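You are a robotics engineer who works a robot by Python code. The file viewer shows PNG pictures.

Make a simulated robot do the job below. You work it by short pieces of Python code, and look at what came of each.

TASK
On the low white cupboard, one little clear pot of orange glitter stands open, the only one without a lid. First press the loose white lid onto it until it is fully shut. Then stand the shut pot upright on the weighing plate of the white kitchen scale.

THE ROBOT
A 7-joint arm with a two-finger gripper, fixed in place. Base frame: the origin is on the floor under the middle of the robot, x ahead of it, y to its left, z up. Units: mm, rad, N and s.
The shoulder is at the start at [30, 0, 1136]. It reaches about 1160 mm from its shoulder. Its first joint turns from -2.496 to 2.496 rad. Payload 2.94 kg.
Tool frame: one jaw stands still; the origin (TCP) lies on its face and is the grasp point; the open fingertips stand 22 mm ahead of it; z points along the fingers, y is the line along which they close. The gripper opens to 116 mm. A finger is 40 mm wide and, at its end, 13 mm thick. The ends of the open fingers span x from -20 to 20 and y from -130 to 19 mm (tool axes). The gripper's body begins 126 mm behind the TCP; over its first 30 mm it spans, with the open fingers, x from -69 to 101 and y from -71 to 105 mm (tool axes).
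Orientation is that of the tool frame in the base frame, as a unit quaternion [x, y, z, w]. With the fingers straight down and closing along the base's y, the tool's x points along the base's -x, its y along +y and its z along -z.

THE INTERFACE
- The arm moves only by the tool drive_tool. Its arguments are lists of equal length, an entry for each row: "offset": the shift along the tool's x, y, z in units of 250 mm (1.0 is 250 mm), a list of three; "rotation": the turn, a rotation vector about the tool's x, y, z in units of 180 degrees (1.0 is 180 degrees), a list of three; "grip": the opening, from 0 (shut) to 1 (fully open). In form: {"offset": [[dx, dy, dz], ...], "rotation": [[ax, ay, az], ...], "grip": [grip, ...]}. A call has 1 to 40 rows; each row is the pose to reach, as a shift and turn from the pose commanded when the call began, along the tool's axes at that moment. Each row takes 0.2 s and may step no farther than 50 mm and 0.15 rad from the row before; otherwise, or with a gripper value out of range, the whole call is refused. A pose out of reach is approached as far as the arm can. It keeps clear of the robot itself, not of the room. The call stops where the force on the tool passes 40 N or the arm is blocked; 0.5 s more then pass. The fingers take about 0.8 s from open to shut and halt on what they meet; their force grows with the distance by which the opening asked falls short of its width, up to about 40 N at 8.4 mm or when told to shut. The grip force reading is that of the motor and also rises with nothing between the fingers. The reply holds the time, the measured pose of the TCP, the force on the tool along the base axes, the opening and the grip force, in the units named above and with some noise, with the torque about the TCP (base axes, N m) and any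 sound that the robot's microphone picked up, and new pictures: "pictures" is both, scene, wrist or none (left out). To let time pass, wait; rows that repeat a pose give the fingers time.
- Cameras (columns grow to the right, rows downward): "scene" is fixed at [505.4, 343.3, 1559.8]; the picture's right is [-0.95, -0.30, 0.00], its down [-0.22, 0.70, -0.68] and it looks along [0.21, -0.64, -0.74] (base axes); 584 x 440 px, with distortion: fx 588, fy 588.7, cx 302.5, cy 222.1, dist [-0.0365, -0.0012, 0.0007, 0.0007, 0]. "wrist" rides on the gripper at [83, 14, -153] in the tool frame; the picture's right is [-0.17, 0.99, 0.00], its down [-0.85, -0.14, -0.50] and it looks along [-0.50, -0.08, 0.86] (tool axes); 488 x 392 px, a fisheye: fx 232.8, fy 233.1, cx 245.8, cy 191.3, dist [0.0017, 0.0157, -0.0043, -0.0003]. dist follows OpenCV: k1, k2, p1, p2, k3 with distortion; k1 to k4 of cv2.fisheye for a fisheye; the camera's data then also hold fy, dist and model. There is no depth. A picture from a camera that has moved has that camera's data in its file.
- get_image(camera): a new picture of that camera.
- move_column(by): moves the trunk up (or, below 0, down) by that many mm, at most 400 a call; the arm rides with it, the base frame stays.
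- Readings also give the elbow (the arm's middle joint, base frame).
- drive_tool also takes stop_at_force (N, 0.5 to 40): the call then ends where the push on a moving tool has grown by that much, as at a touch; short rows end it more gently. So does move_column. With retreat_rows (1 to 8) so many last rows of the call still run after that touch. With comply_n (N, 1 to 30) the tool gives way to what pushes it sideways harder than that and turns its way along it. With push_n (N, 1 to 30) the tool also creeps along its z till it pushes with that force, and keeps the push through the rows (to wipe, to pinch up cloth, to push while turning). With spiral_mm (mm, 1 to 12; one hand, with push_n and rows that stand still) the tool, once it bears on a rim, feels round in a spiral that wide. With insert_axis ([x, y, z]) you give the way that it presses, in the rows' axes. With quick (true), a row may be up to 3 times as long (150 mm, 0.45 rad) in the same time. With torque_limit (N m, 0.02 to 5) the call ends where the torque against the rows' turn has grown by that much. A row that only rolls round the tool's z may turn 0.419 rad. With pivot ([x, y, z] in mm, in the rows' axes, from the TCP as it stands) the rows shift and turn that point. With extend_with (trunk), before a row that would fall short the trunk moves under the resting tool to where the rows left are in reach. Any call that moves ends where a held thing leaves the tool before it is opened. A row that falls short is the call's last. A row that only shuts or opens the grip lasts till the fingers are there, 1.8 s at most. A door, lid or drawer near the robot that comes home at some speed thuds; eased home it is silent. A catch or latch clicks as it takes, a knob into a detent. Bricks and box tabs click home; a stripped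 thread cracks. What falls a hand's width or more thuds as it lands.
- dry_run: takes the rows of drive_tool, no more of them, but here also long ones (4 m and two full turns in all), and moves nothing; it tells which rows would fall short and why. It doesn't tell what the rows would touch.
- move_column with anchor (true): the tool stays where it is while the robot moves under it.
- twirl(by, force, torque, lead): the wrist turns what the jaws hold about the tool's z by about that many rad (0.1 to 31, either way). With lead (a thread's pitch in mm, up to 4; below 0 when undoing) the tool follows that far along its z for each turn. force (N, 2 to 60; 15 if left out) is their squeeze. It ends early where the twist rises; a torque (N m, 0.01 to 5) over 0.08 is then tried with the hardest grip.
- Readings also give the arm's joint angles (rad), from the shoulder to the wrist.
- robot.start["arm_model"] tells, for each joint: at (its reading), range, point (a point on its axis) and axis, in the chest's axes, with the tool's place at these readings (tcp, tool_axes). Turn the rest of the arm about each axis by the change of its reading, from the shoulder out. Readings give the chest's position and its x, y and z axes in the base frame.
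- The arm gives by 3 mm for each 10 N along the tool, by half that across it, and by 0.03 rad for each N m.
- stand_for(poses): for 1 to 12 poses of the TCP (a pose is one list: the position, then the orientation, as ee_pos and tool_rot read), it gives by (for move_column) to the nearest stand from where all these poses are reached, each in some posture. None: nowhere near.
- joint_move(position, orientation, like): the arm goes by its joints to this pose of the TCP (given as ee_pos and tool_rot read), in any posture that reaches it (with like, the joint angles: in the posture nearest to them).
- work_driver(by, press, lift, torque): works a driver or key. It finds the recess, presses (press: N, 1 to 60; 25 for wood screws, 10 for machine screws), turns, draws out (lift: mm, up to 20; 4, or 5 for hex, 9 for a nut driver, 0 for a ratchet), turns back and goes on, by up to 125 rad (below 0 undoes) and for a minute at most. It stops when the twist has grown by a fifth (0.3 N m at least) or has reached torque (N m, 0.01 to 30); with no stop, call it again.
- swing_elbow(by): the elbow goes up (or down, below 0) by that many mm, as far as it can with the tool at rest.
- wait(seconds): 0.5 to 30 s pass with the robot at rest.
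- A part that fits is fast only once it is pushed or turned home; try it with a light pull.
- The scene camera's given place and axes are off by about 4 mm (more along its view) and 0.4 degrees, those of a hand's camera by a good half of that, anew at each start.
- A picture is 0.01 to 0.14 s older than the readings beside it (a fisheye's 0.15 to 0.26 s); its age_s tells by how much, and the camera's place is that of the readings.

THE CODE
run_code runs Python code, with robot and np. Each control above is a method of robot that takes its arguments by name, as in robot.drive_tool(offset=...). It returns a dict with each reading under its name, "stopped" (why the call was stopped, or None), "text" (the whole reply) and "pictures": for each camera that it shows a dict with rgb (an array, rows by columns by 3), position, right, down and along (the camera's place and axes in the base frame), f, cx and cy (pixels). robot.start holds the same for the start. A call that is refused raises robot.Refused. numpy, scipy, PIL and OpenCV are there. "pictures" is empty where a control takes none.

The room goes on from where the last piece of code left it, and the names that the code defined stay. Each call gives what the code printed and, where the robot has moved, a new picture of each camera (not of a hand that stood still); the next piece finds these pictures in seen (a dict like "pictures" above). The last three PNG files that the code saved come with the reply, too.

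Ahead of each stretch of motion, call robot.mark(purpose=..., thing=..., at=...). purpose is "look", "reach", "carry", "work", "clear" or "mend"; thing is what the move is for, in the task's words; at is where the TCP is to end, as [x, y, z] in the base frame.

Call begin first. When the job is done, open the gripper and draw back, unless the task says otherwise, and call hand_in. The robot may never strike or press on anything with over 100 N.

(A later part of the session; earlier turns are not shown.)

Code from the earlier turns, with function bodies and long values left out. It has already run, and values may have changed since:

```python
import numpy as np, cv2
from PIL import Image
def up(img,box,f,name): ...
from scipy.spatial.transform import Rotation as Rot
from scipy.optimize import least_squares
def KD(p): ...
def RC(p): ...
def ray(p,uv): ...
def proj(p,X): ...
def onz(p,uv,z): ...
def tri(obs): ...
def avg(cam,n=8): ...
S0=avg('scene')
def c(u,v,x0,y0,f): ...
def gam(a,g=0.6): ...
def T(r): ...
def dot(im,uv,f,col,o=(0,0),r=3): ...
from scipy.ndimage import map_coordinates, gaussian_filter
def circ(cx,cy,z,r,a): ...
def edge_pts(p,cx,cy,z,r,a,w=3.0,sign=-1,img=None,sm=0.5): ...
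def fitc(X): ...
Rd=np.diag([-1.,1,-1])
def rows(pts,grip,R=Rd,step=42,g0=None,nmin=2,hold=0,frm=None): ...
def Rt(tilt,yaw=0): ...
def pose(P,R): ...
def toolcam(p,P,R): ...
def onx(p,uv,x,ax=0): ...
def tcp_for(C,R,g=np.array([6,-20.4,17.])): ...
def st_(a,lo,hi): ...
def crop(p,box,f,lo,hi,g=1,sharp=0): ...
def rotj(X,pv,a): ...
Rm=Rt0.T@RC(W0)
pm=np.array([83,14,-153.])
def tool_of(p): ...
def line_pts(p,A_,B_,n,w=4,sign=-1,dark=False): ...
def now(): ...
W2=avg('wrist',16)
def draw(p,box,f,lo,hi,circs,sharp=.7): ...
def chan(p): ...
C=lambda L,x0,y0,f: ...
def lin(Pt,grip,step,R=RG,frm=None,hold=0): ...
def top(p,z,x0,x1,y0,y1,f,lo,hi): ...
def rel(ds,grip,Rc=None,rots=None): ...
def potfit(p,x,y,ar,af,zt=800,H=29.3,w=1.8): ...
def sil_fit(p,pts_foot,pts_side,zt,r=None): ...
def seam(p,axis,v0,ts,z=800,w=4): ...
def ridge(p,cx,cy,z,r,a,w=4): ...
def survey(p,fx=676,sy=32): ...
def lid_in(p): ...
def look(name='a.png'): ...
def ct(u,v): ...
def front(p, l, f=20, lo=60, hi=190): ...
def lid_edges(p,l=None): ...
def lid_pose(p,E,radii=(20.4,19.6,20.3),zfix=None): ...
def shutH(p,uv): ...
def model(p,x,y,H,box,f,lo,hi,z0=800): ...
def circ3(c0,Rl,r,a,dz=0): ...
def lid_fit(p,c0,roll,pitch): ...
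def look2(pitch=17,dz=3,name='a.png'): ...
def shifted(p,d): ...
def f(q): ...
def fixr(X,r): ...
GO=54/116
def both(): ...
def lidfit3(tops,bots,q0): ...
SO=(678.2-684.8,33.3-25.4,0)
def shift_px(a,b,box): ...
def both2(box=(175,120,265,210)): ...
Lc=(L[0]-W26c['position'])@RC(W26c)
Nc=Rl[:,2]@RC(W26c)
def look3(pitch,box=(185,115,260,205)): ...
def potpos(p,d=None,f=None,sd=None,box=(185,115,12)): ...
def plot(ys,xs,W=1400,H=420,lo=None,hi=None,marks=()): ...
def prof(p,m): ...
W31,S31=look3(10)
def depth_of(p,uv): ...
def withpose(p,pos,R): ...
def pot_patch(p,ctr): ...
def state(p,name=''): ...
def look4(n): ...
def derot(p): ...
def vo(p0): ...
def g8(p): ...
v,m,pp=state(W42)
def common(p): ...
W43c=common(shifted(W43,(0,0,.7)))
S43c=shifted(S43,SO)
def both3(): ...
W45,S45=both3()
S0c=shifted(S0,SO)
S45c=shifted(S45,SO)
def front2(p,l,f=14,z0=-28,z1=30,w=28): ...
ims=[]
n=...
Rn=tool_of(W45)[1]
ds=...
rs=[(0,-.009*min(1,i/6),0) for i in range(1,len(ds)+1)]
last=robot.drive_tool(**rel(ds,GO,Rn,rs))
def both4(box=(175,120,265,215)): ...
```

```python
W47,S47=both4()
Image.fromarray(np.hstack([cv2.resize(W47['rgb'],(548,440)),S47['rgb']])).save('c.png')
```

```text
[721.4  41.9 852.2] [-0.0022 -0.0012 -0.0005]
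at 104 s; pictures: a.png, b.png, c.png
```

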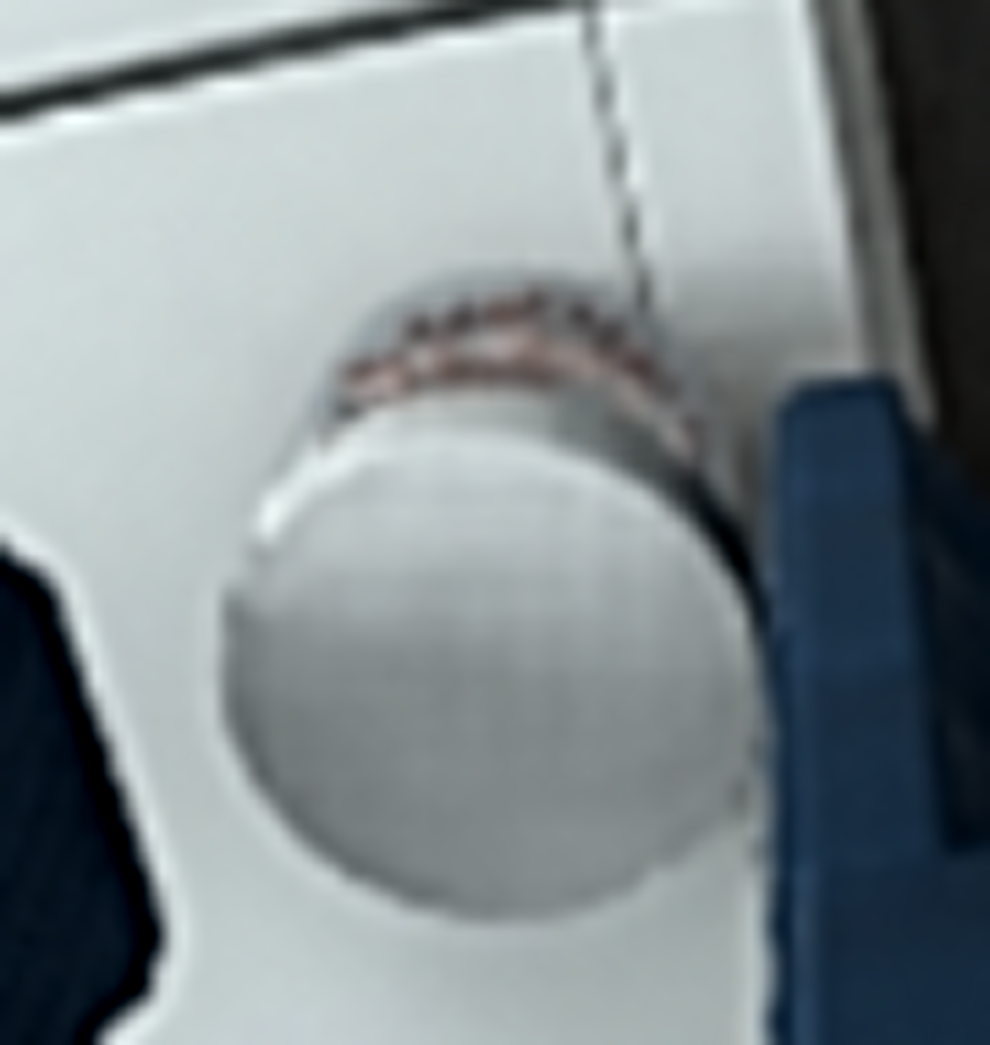

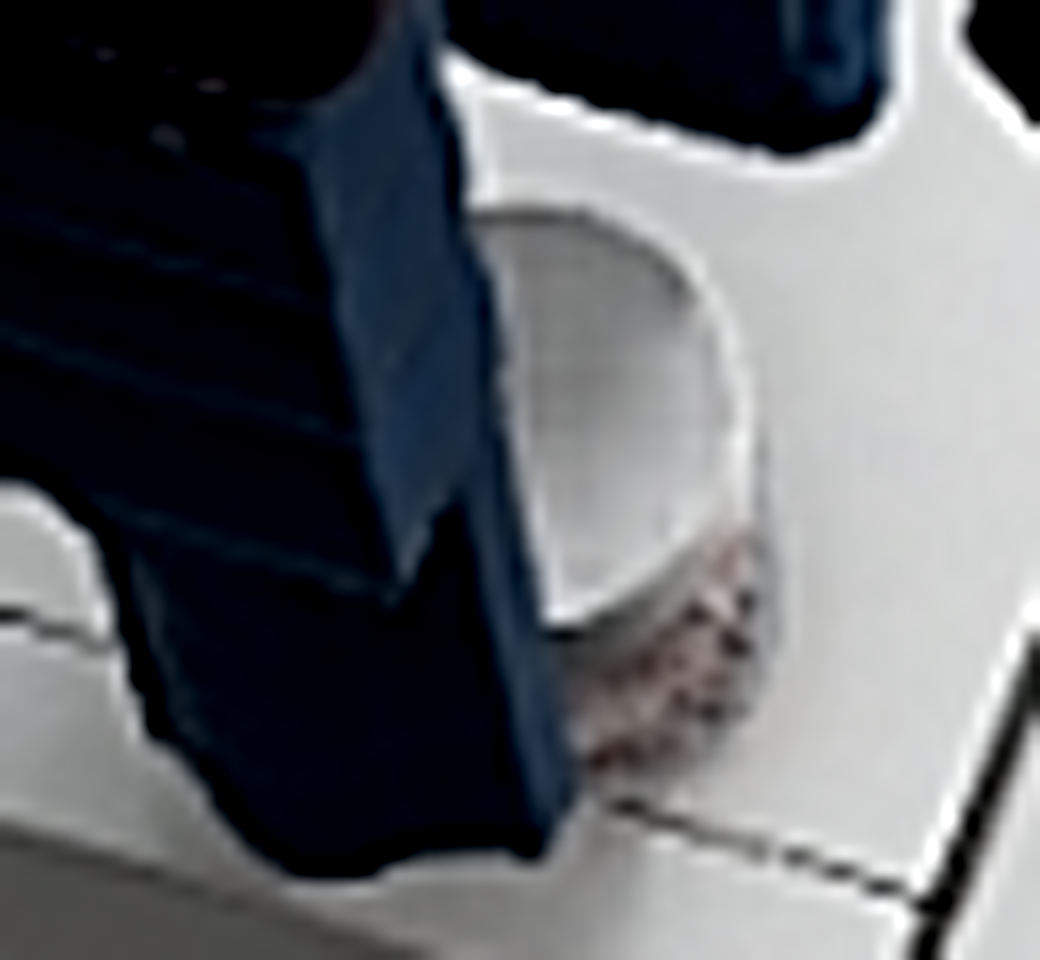

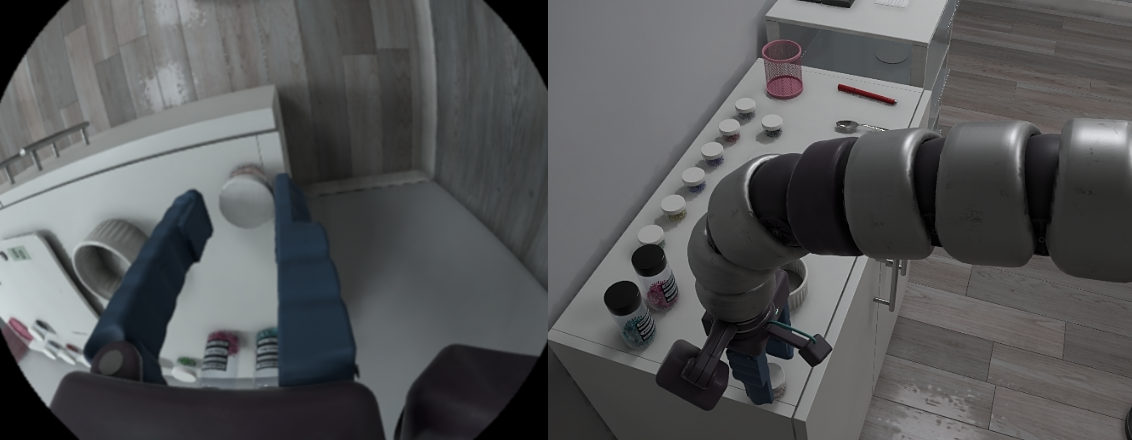

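```python
def polar(p,cx,cy,z,r0=12,r1=26,f=20,a0=0,a1=360,da=1/3):
    A,Rr=np.meshgrid(np.radians(np.arange(a0,a1,da)),np.arange(r1,r0,-1/f))
    X=np.stack([cx+Rr*np.cos(A),cy+Rr*np.sin(A),np.full(A.shape,z)],-1)
    uv=proj(p,X.reshape(-1,3)).reshape(*A.shape,2)
    return np.stack([map_coordinates(p['f32'][...,k],[uv[...,1],uv[...,0]],order=3) for k in range(3)],-1)
def showpol(lst,name,lo=50,hi=190,r1=26,f=20):
    o=[]
    for a in lst:
        b=(255*np.clip((a-lo)/(hi-lo),0,1)).astype(np.uint8).copy()
        for r in range(14,26,2):
            y=int((r1-r)*f); b[y,::12]=(255,0,0); cv2.putText(b,str(r),(2,y),0,.4,(255,255,0))
        for t in range(0,360,30):
            b[:8,t*3]=(0,255,0); cv2.putText(b,str(t),(t*3+2,18),0,.4,(0,160,0))
        o.append(b)
    Image.fromarray(np.vstack(o)).save(name)
Wc=common(W47)
print(Wc['position'])
showpol([polar(Wc,719.3,19.2,800.5),polar(Wc,720.3,19.2,838.7),polar(Wc,720.3,19.2,830)],'a.png')
print(lid_fit(Wc,(720,19,838.7),0,0))
r=robot.wait(seconds=0.5) if False else None
print(robot.start['arm_model'])
print(robot.get_image(camera='scene')['text'])
```

```text
679.6 32.7
[ 636.8   56.9 1005.1]
(array([720.92,  19.88, 838.7 ]), array([3.43, 5.2 ]), np.float64(1.026), np.float64(0.67))
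{'at': [0.6463, 0.27943, 0.17767, 0.34086, -0.29496, 0.30945, -0.73583], 'range': [[-2.46091, 2.46091], [-0.41888, 0.64577], [-0.62832, 0.62832], [-0.29671, 0.64577], [-2.86234, 2.86234], [-0.68068, 0.68068], [-3.00197, 3.00197]], 'point': [[28.3, 2.0, -84.0], [71.9, -30.8, 124.5], [144.8, -100.8, 215.2], [287.5, -304.8, 262.1], [328.1, -341.5, 221.4], [409.2, -415.1, 64.7], [409.3, -415.3, 4.7]], 'axis': [[0.0015, -0.0017, -1.0], [1.8069, 2.3948, -0.0015], [1.0696, -0.808, -1.4843], [3.0836, 2.3715, 0.9312], [0.5946, -0.5389, -0.5966], [2.0139, 2.2236, -0.0013], [0.0019, -0.0023, -1.0]], 'slides': [False, False, False, False, False, False, False], 'tcp': [409.7, -415.7, -198.3], 'tool_axes': [[-1.0, 0.0, -0.0019], [0.0001, 1.0, -0.0023], [0.0019, -0.0023, -1.0]]}
taken
at 104 s; pictures: a.png
```

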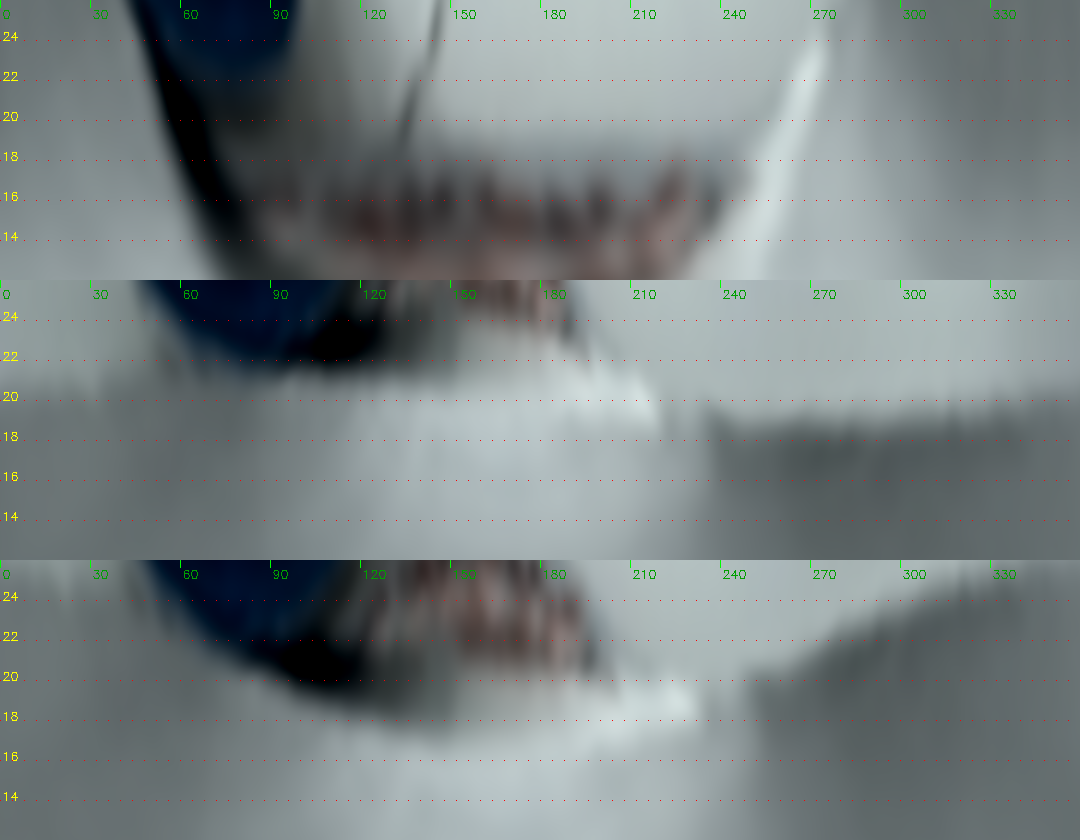

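```python
Pc=np.array([720.1,42.8,852.9]); Lx=np.array([720.3,20.0,852.9])
def orbit(a0,a1,r0,r1,g0,g1,N,hold=3,dz=0):
    u=np.arange(1,N+1)/N;u=3*u**2-2*u**3;u=np.r_[u,np.ones(hold)]
    A=np.radians(a0+(a1-a0)*u);rr=r0+(r1-r0)*u
    X=np.c_[-np.sin(A)*rr,np.cos(A)*rr,dz*u]-np.array([-np.sin(np.radians(a0))*r0,np.cos(np.radians(a0))*r0,0])
    R0=Rot.from_euler('z',a0,degrees=True).as_matrix()@Rd
    return rel(X,g0+(g1-g0)*u,R0,np.c_[0*u,0*u,A-np.radians(a0)])
for a in (90,-90):
    print(robot.dry_run(**orbit(0,a,22.8,36,GO,74/116,18))['text'])
print(last.keys()); print(last['text'])
```

```text
every row is in reach
every row is in reach
dict_keys(['stopped', 'text', 'time', 'ee_pos', 'tool_rot', 'wrist_force', 'mean force', 'wrist_torque', 'grip_width', 'grasp_force', 'joint angles', 'elbow', "joints allow a turn about the tool's z of", 'trunk travel left (down, up)', 'chest position', 'chest axes', 'pictures'])
time: 104.0
ee_pos: [718.6, 42.8, 853.2]
tool_rot: [-0.001, 1.0, 0.0, -0.001]
wrist_force: [-0.7, 0.1, 0.3]
mean force: [0.48, 0.19, -0.08]
wrist_torque: [0.02, -0.03, -0.04]
grip_width: 52.5
grasp_force: 0.1
joint angles: [-0.278, 0.525, 0.15, 0.093, 0.002, 0.398, -0.023]
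elbow: [517.9, 43.9, 1273.2]
joints allow a turn about the tool's z of: [2.967, -3.142]
trunk travel left (down, up): [-317.0, 173.0]
chest position: [3.0, 0.3, 1222.8]
chest axes: [[1.0, 0.0, -0.0026], [0.0, 1.0, -0.0003], [0.0026, 0.0003, 1.0]]
at 104 s; pictures: scene, wrist
```

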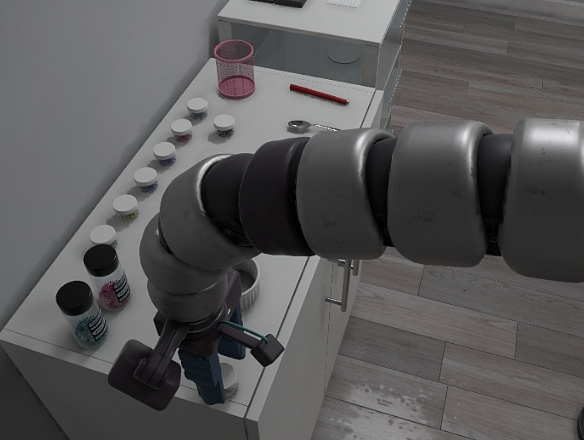

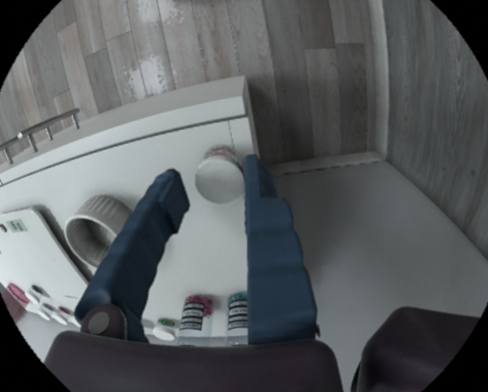

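```python
robot.mark(purpose='mend',thing='white lid',at=[686,8,853])
last=robot.drive_tool(**orbit(0,20,22.8,36,GO,78/116,6,hold=3));print(last['ee_pos'],last['stopped'],last['grip_width'])
W48=avg('wrist',32);S48=avg('scene',32)
last=robot.drive_tool(**orbit(20,110,36,36,78/116,78/116,17,hold=3));print(last['ee_pos'],last['stopped'],last['joint angles'])
W49=avg('wrist',32);S49=avg('scene',32)
def around(p,X,h,f,lo=30,hi=200,sharp=.5):
    u,v=proj(p,X).round().astype(int);return crop(p,(u-h,v-h,u+h,v+h),f,lo,hi,1,sharp)
Image.fromarray(np.hstack([around(w,(720,20,825),40,9) for w in (W48,W49)])).save('a.png')
Image.fromarray(np.hstack([crop(s,(190,350,255,410),11,25,160,.9,.5) for s in (S48,S49)])).save('b.png')
```

```text
[708.5, 52.3, 852.6] None 76.6
[686.3, 8.9, 853.8] None [0.112, 0.473, -0.091, 0.188, 0.037, 0.323, -1.869]
at 110 s; pictures: scene, wrist, a.png, b.png
```

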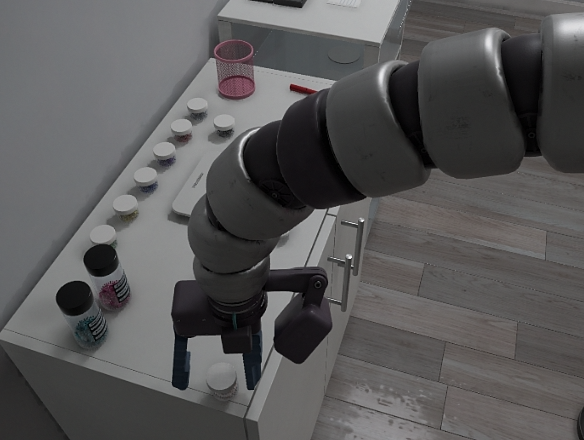

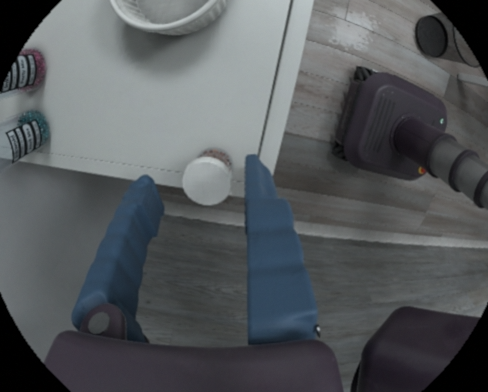

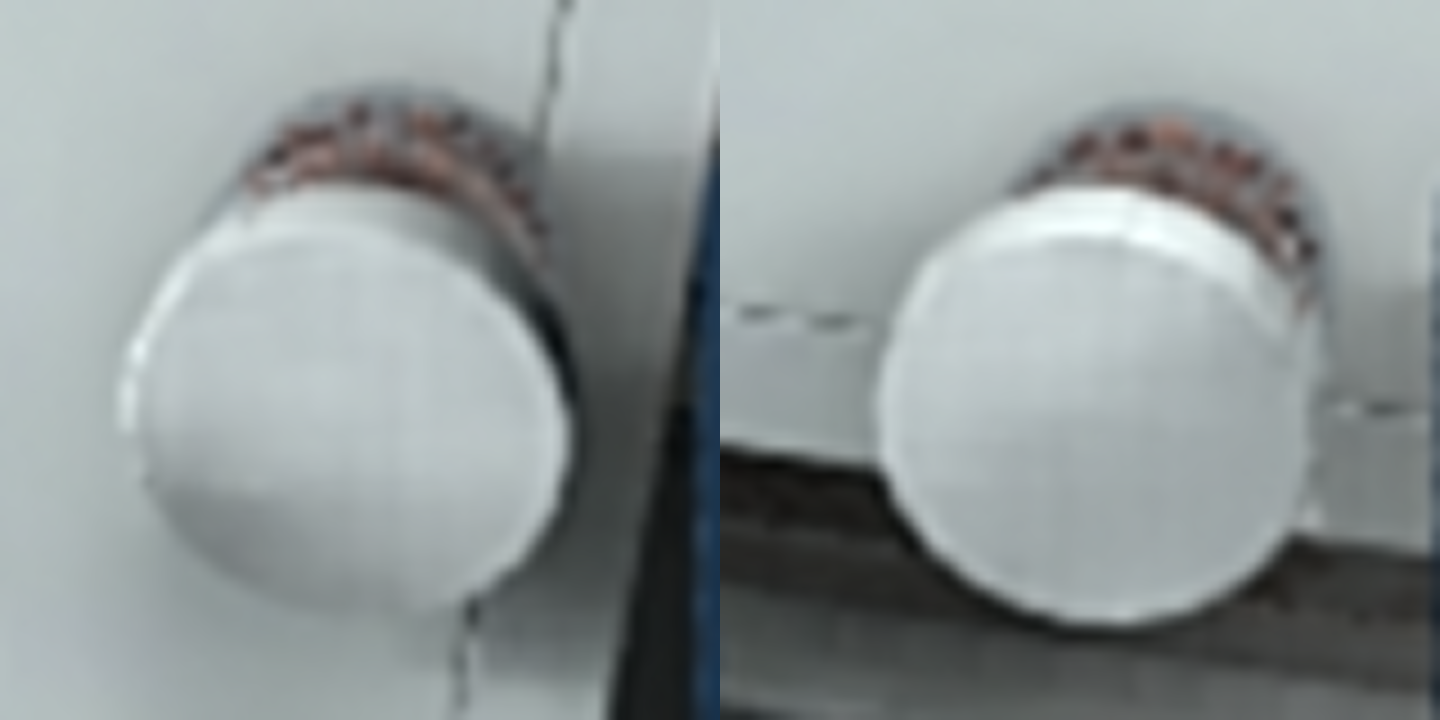

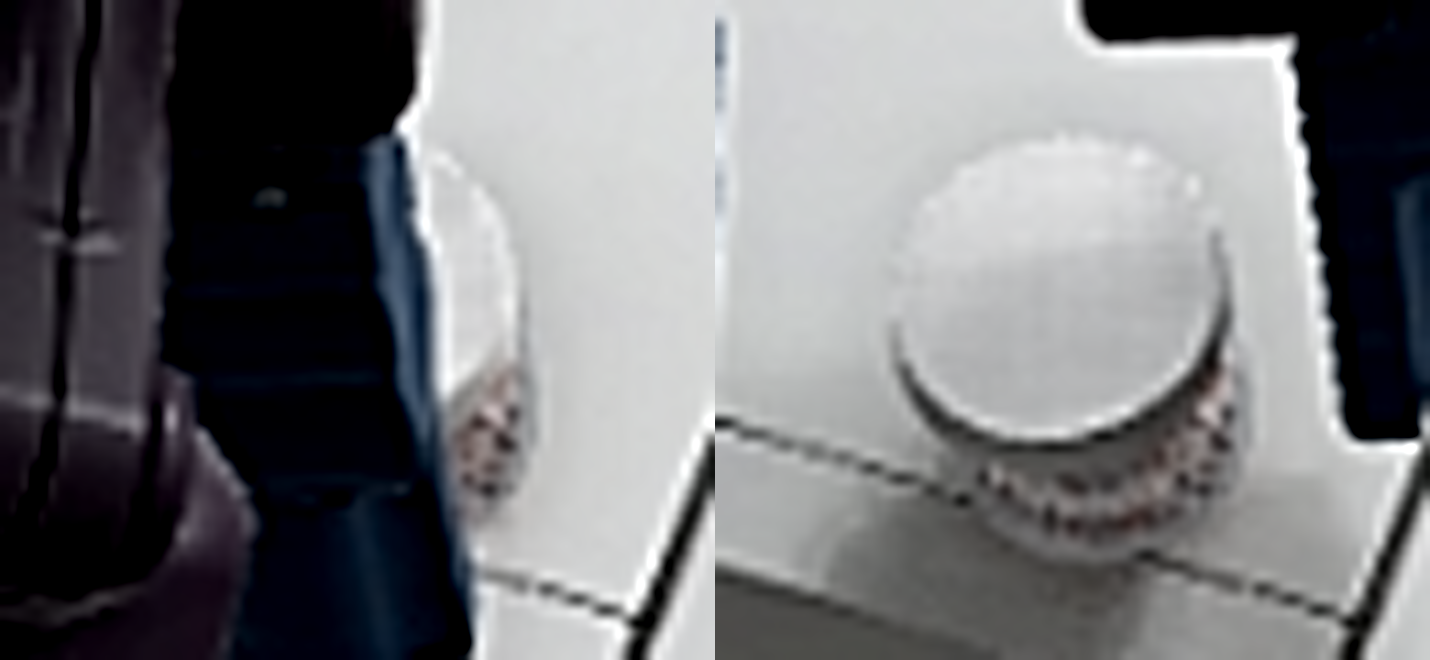

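```python
l=np.array([720.,19.8,820])
ims=[]
for p,lo,hi in ((W48,70,190),(W49,70,200),(shifted(S49,SO),60,160)):
    a,n=front2(p,l,f=9,z0=-32,z1=34,w=28);print(n.round(2),p['position'].round(1))
    b=(255*np.clip((a-lo)/(hi-lo),0,1)).astype(np.uint8).copy()
    for t in (-20,-10,0,10,20): b[::10,int((t+28)*9)]=(255,0,0)
    ims.append(b)
Image.fromarray(np.hstack(ims)).save('a.png')
showpol([polar(W48,720,19.8,800.5),polar(W48,720,19.8,838.7),polar(W49,720,19.8,800.5),polar(W49,720,19.8,838.7)],'b.png',60,200)
Sx=shifted(S49,SO)
showpol([polar(Sx,720,19.8,800.5),polar(Sx,720,19.8,838.7),polar(Sx,720,19.8,830)],'c.png',50,160)
```

```text
[-0.19 -0.98  0.  ] [ 625.1   37.9 1004.7]
[ 0.98 -0.19  0.  ] [ 701.2  -75.1 1005.4]
[-0.83 -0.56  0.  ] [ 498.8  351.2 1559.8]
at 110 s; pictures: a.png, b.png, c.png
```

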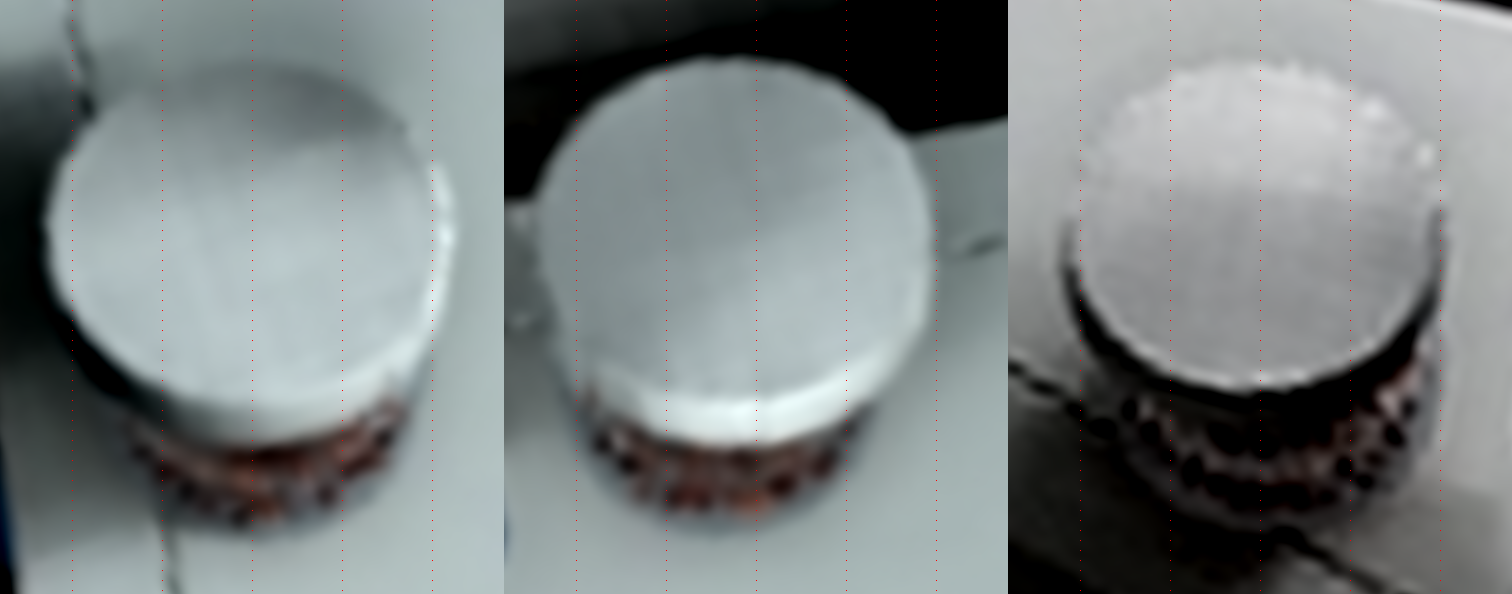

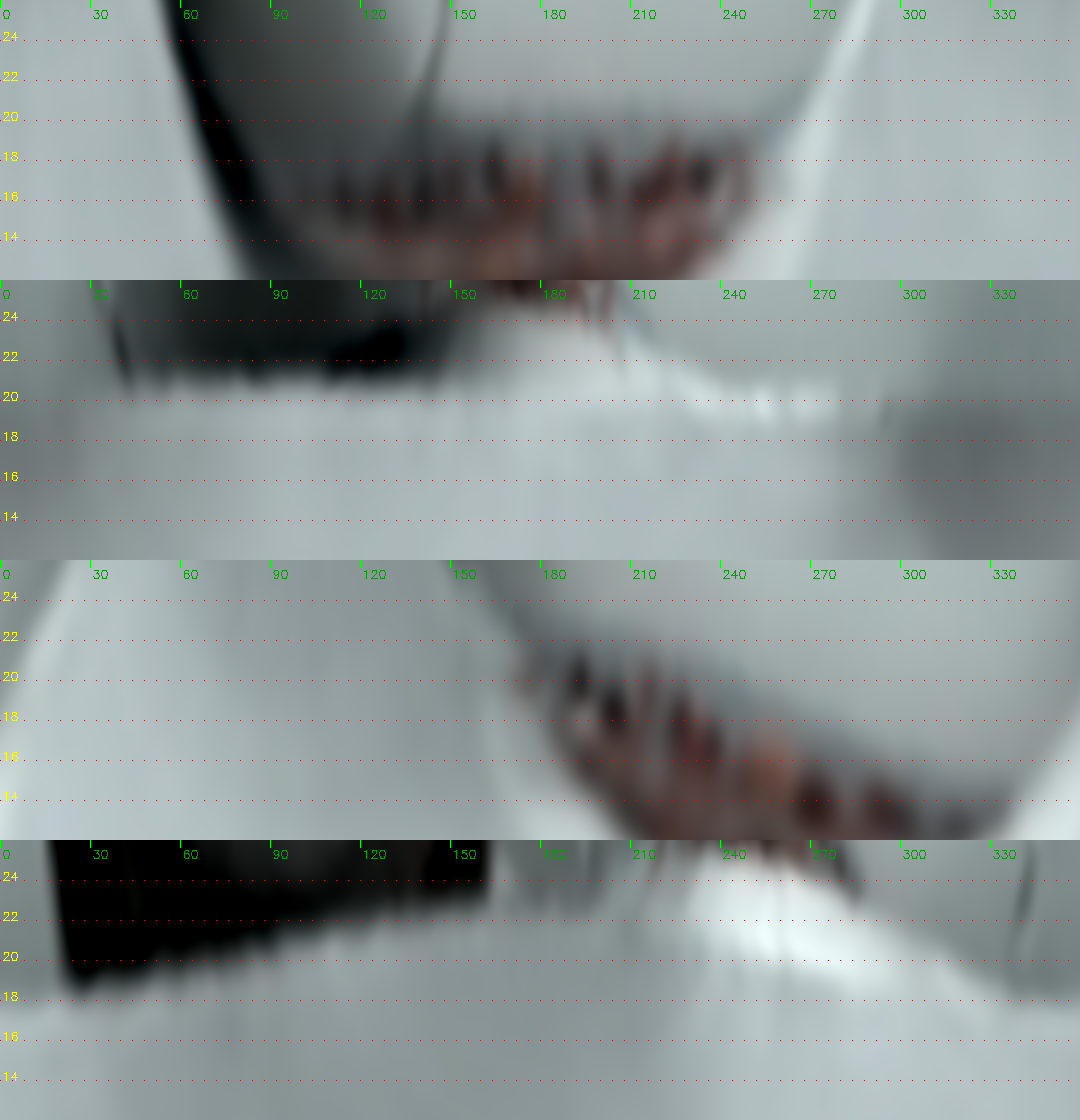

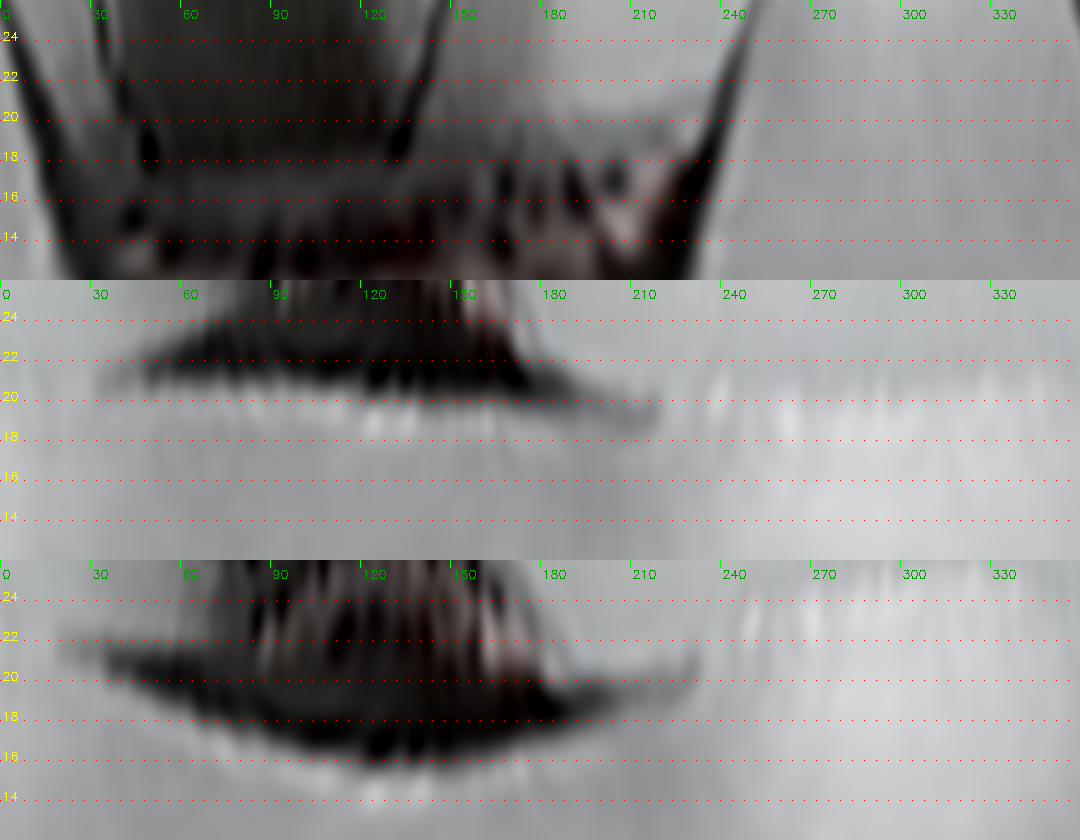

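```python
def cfit(p,c0,z,r,arcs,free=False,ws=(3,1.6,1.4),sm=.5,img=None):
    c0=np.array(c0,float);rr=r
    for w in ws:
        X=[]
        for a0,a1,sg in arcs:
            uv,st=edge_pts(p,c0[0],c0[1],z,rr,np.radians(np.arange(a0,a1,1.5)),w=w,sign=sg,sm=sm,img=img)
            if (st>0).any(): X.append(onz(p,uv[st>0],z))
        X=np.vstack(X)
        if free:
            q,s=fitc(X);c0=q[:2];rr=q[2]
        else:
            r_=least_squares(lambda q:np.hypot(X[:,0]-q[0],X[:,1]-q[1])-r,c0,loss='soft_l1',f_scale=.25);c0=r_.x;s=np.std(r_.fun)
    return np.r_[c0,rr,s].round(2)
for fr in (True,False):
    print('48 lid',cfit(W48,(719.7,20),838.7,20.5,[(45,150,-1),(250,278,-1),(298,360,1)],fr,ws=(1.6,1.4)))
    print('48 pot',cfit(W48,(719,18.7),800.5,19.2,[(110,132,1),(146,250,1)],fr,ws=(1.2,1.0)))
    print('49 lid',cfit(W49,(717.6,20.6),838.7,20.5,[(-12,175,-1)],fr,ws=(1.6,1.4)))
    print('49 lid bottom',cfit(W49,(717.6,20.6),830,20.5,[(200,335,-1)],fr,ws=(2,1.4)))
    print('49 pot',cfit(W49,(716.3,21.2),800.5,19.2,[(180,335,1)],fr,ws=(1.2,1.0)))
showpol([polar(W48,719,18.7,800.5),polar(W48,719.7,20,830),polar(W49,716.3,21.2,800.5),polar(W49,717.6,20.6,830)],'b.png',60,200)
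```

```text
48 lid [7.1959e+02 2.0120e+01 2.0580e+01 2.3000e-01]
48 pot [7.1732e+02 1.9050e+01 1.7690e+01 3.0000e-01]
49 lid [7.1768e+02 2.0530e+01 2.0160e+01 1.6000e-01]
49 lid bottom [7.1752e+02 2.0190e+01 2.1010e+01 2.9000e-01]
49 pot [7.1594e+02 1.8290e+01 1.7310e+01 3.9000e-01]
48 lid [7.1967e+02 2.0180e+01 2.0500e+01 2.4000e-01]
48 pot [7.1884e+02 1.9830e+01 1.9200e+01 3.6000e-01]
49 lid [7.1761e+02 2.0110e+01 2.0500e+01 2.3000e-01]
49 lid bottom [7.1755e+02 1.9620e+01 2.0500e+01 3.0000e-01]
49 pot [7.1708e+02 2.0460e+01 1.9200e+01 5.6000e-01]
at 110 s; pictures: b.png
```

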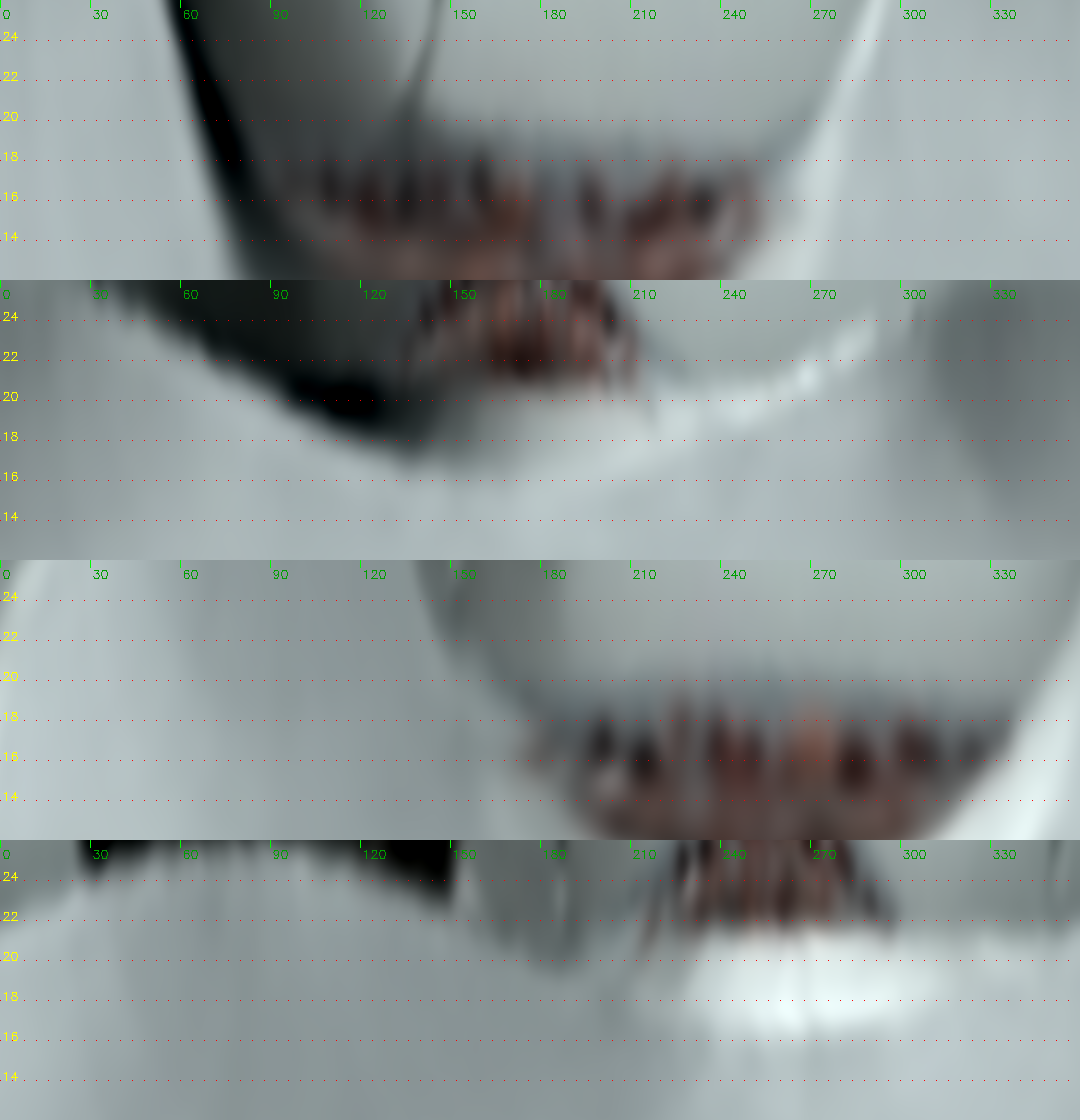

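```python
np.set_printoptions(suppress=True)
for w,L in ((W47,(721.6,19.7,838.7)),(W48,(719.65,20.15,838.7)),(W49,(717.6,20.2,838.7))):
    P,R=tool_of(w);print(P.round(1),((np.array(L)-P)@R).round(2),R[:,2].round(4))
print(Lc,Nc)
# fixed finger face in the camera-derived tool frame
P,R=tool_of(W49)
im=crop(W49,(225,140,295,230),11,10,180,1,.5)
for x in (-17.5,17.5):
    for z in (21.3,14,0):
        u,v=proj(W49,P+R@np.array([x,0,z]));cv2.circle(im,(int((u-225+.5)*11),int((v-140+.5)*11)),3,(255,0,0),-1)
Image.fromarray(im).save('a.png')
```

```text
[721.4  41.9 852.2] [ -0.22 -22.18  13.58] [ 0.0012 -0.0022 -1.    ]
[708.   52.2 851.7] [ -0.12 -34.02  13.12] [ 0.0005 -0.0043 -1.    ]
[686.4   8.4 852.8] [ -0.5  -33.27  14.13] [ 0.0008  0.0044 -1.    ]
[-19.85925604  -3.93932884 188.2143104 ] [ 0.03834427  0.83058415 -0.5555715 ]
at 110 s; pictures: a.png
```

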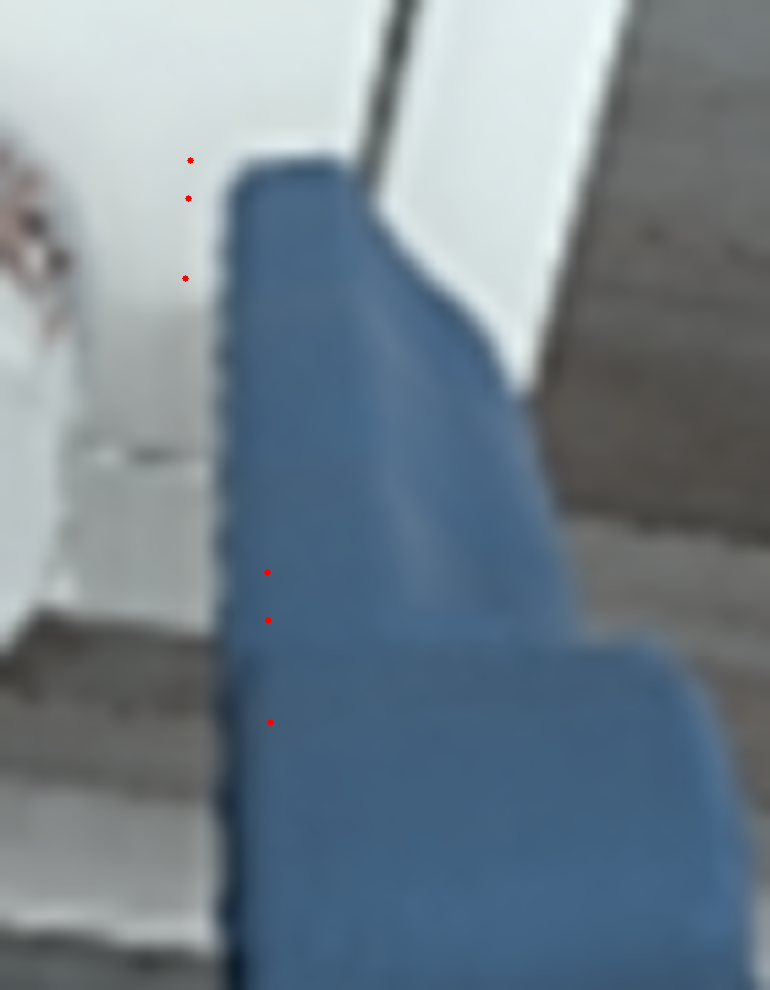

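```python
print(pm+Rm@Lc, Rm@Nc)
names=[k for k in globals() if k[0]=='W' and k[1:].isdigit()];print(names)
Image.fromarray(np.hstack([crop(w,(185,130,285,230),7,10,190,1,.5) for w in (W31,W47)])).save('a.png')
```

```text
[ -3.58919044 -20.45163754  11.77236349] [-0.43947931 -0.03585266 -0.89753692]
['W0', 'W1', 'W2', 'W3', 'W4', 'W5', 'W6', 'W7', 'W8', 'W9', 'W10', 'W11', 'W12', 'W13', 'W14', 'W15', 'W16', 'W17', 'W18', 'W19', 'W20', 'W21', 'W22', 'W23', 'W24', 'W25', 'W26', 'W27', 'W28', 'W29', 'W30', 'W31', 'W32', 'W33', 'W34', 'W35', 'W36', 'W37', 'W38', 'W39', 'W40', 'W41', 'W42', 'W43', 'W44', 'W45', 'W46', 'W47', 'W48', 'W49']
at 110 s; pictures: a.png
```

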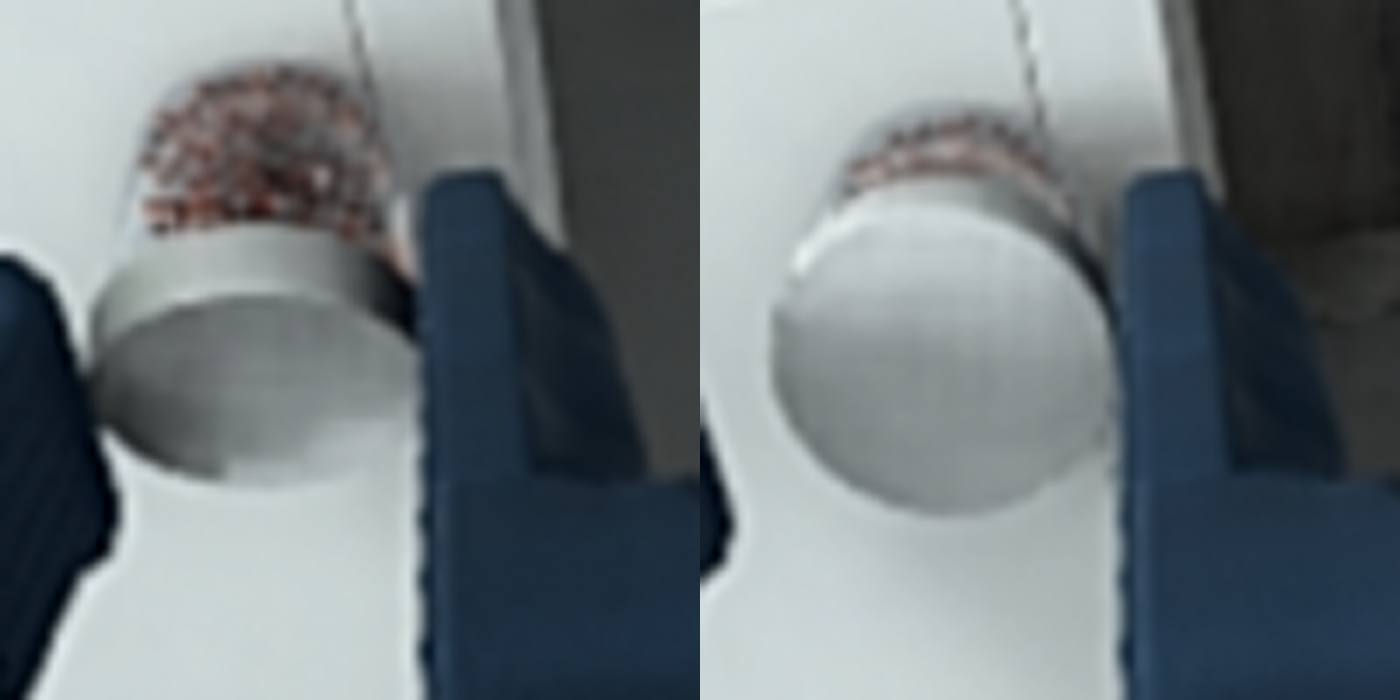

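```python
RV=Rot.from_euler('z',110,degrees=True).as_matrix()@Rd
def tl(ds,grip,rots=None):
    ds=np.array(ds,float);g=np.broadcast_to(grip,(len(ds),))
    return dict(offset=(ds/250).tolist(),rotation=(np.zeros_like(ds) if rots is None else np.array(rots)/np.pi).tolist(),grip=[float(x) for x in g])
def ease(N,hold=0):
    u=np.arange(1,N+1)/N;return np.r_[3*u**2-2*u**3,np.ones(hold)]
def rep(r): print(r['time'],r['ee_pos'],'F',r.get('mean force',r['wrist_force']),'T',r['wrist_torque'],'w',r['grip_width'],r['grasp_force'],r['stopped'],[ (k,r[k]) for k in r if 'sound' in k or 'hear' in k])
robot.mark(purpose='reach',thing='white lid',at=[698,13,849])
u=ease(6,3)
last=robot.drive_tool(**tl(u[:,None]*np.array([0,-12.3,3.7]),(78+(47-78)*u)/116));rep(last)
W50=avg('wrist',32);S50=avg('scene',32)
q=cfit(W50,(717.6,20.6),838.7,20.3,[(30,165,-1)],False,ws=(3,1.6,1.4));print(q)
P,R=tool_of(W50);print(P.round(1),((np.r_[q[:2],838.7]-P)@R).round(2))
def pics(w,s):
    Image.fromarray(crop(w,(180,125,270,220),11,20,200,1,.5)).save('a.png')
    Image.fromarray(crop(s,(190,350,255,410),16,25,160,.9,.5)).save('b.png')
pics(W50,S50)
```

```text
112.1 [698.8, 12.1, 848.9] F [0.01, -0.1, -0.48] T [0.0, -0.02, -0.02] w 45.8 0.1 None []
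[718.68  20.64  20.3    0.27]
[699.5  12.1 848.3] [ -1.51 -20.99   9.55]
at 112 s; pictures: scene, wrist, a.png, b.png
```

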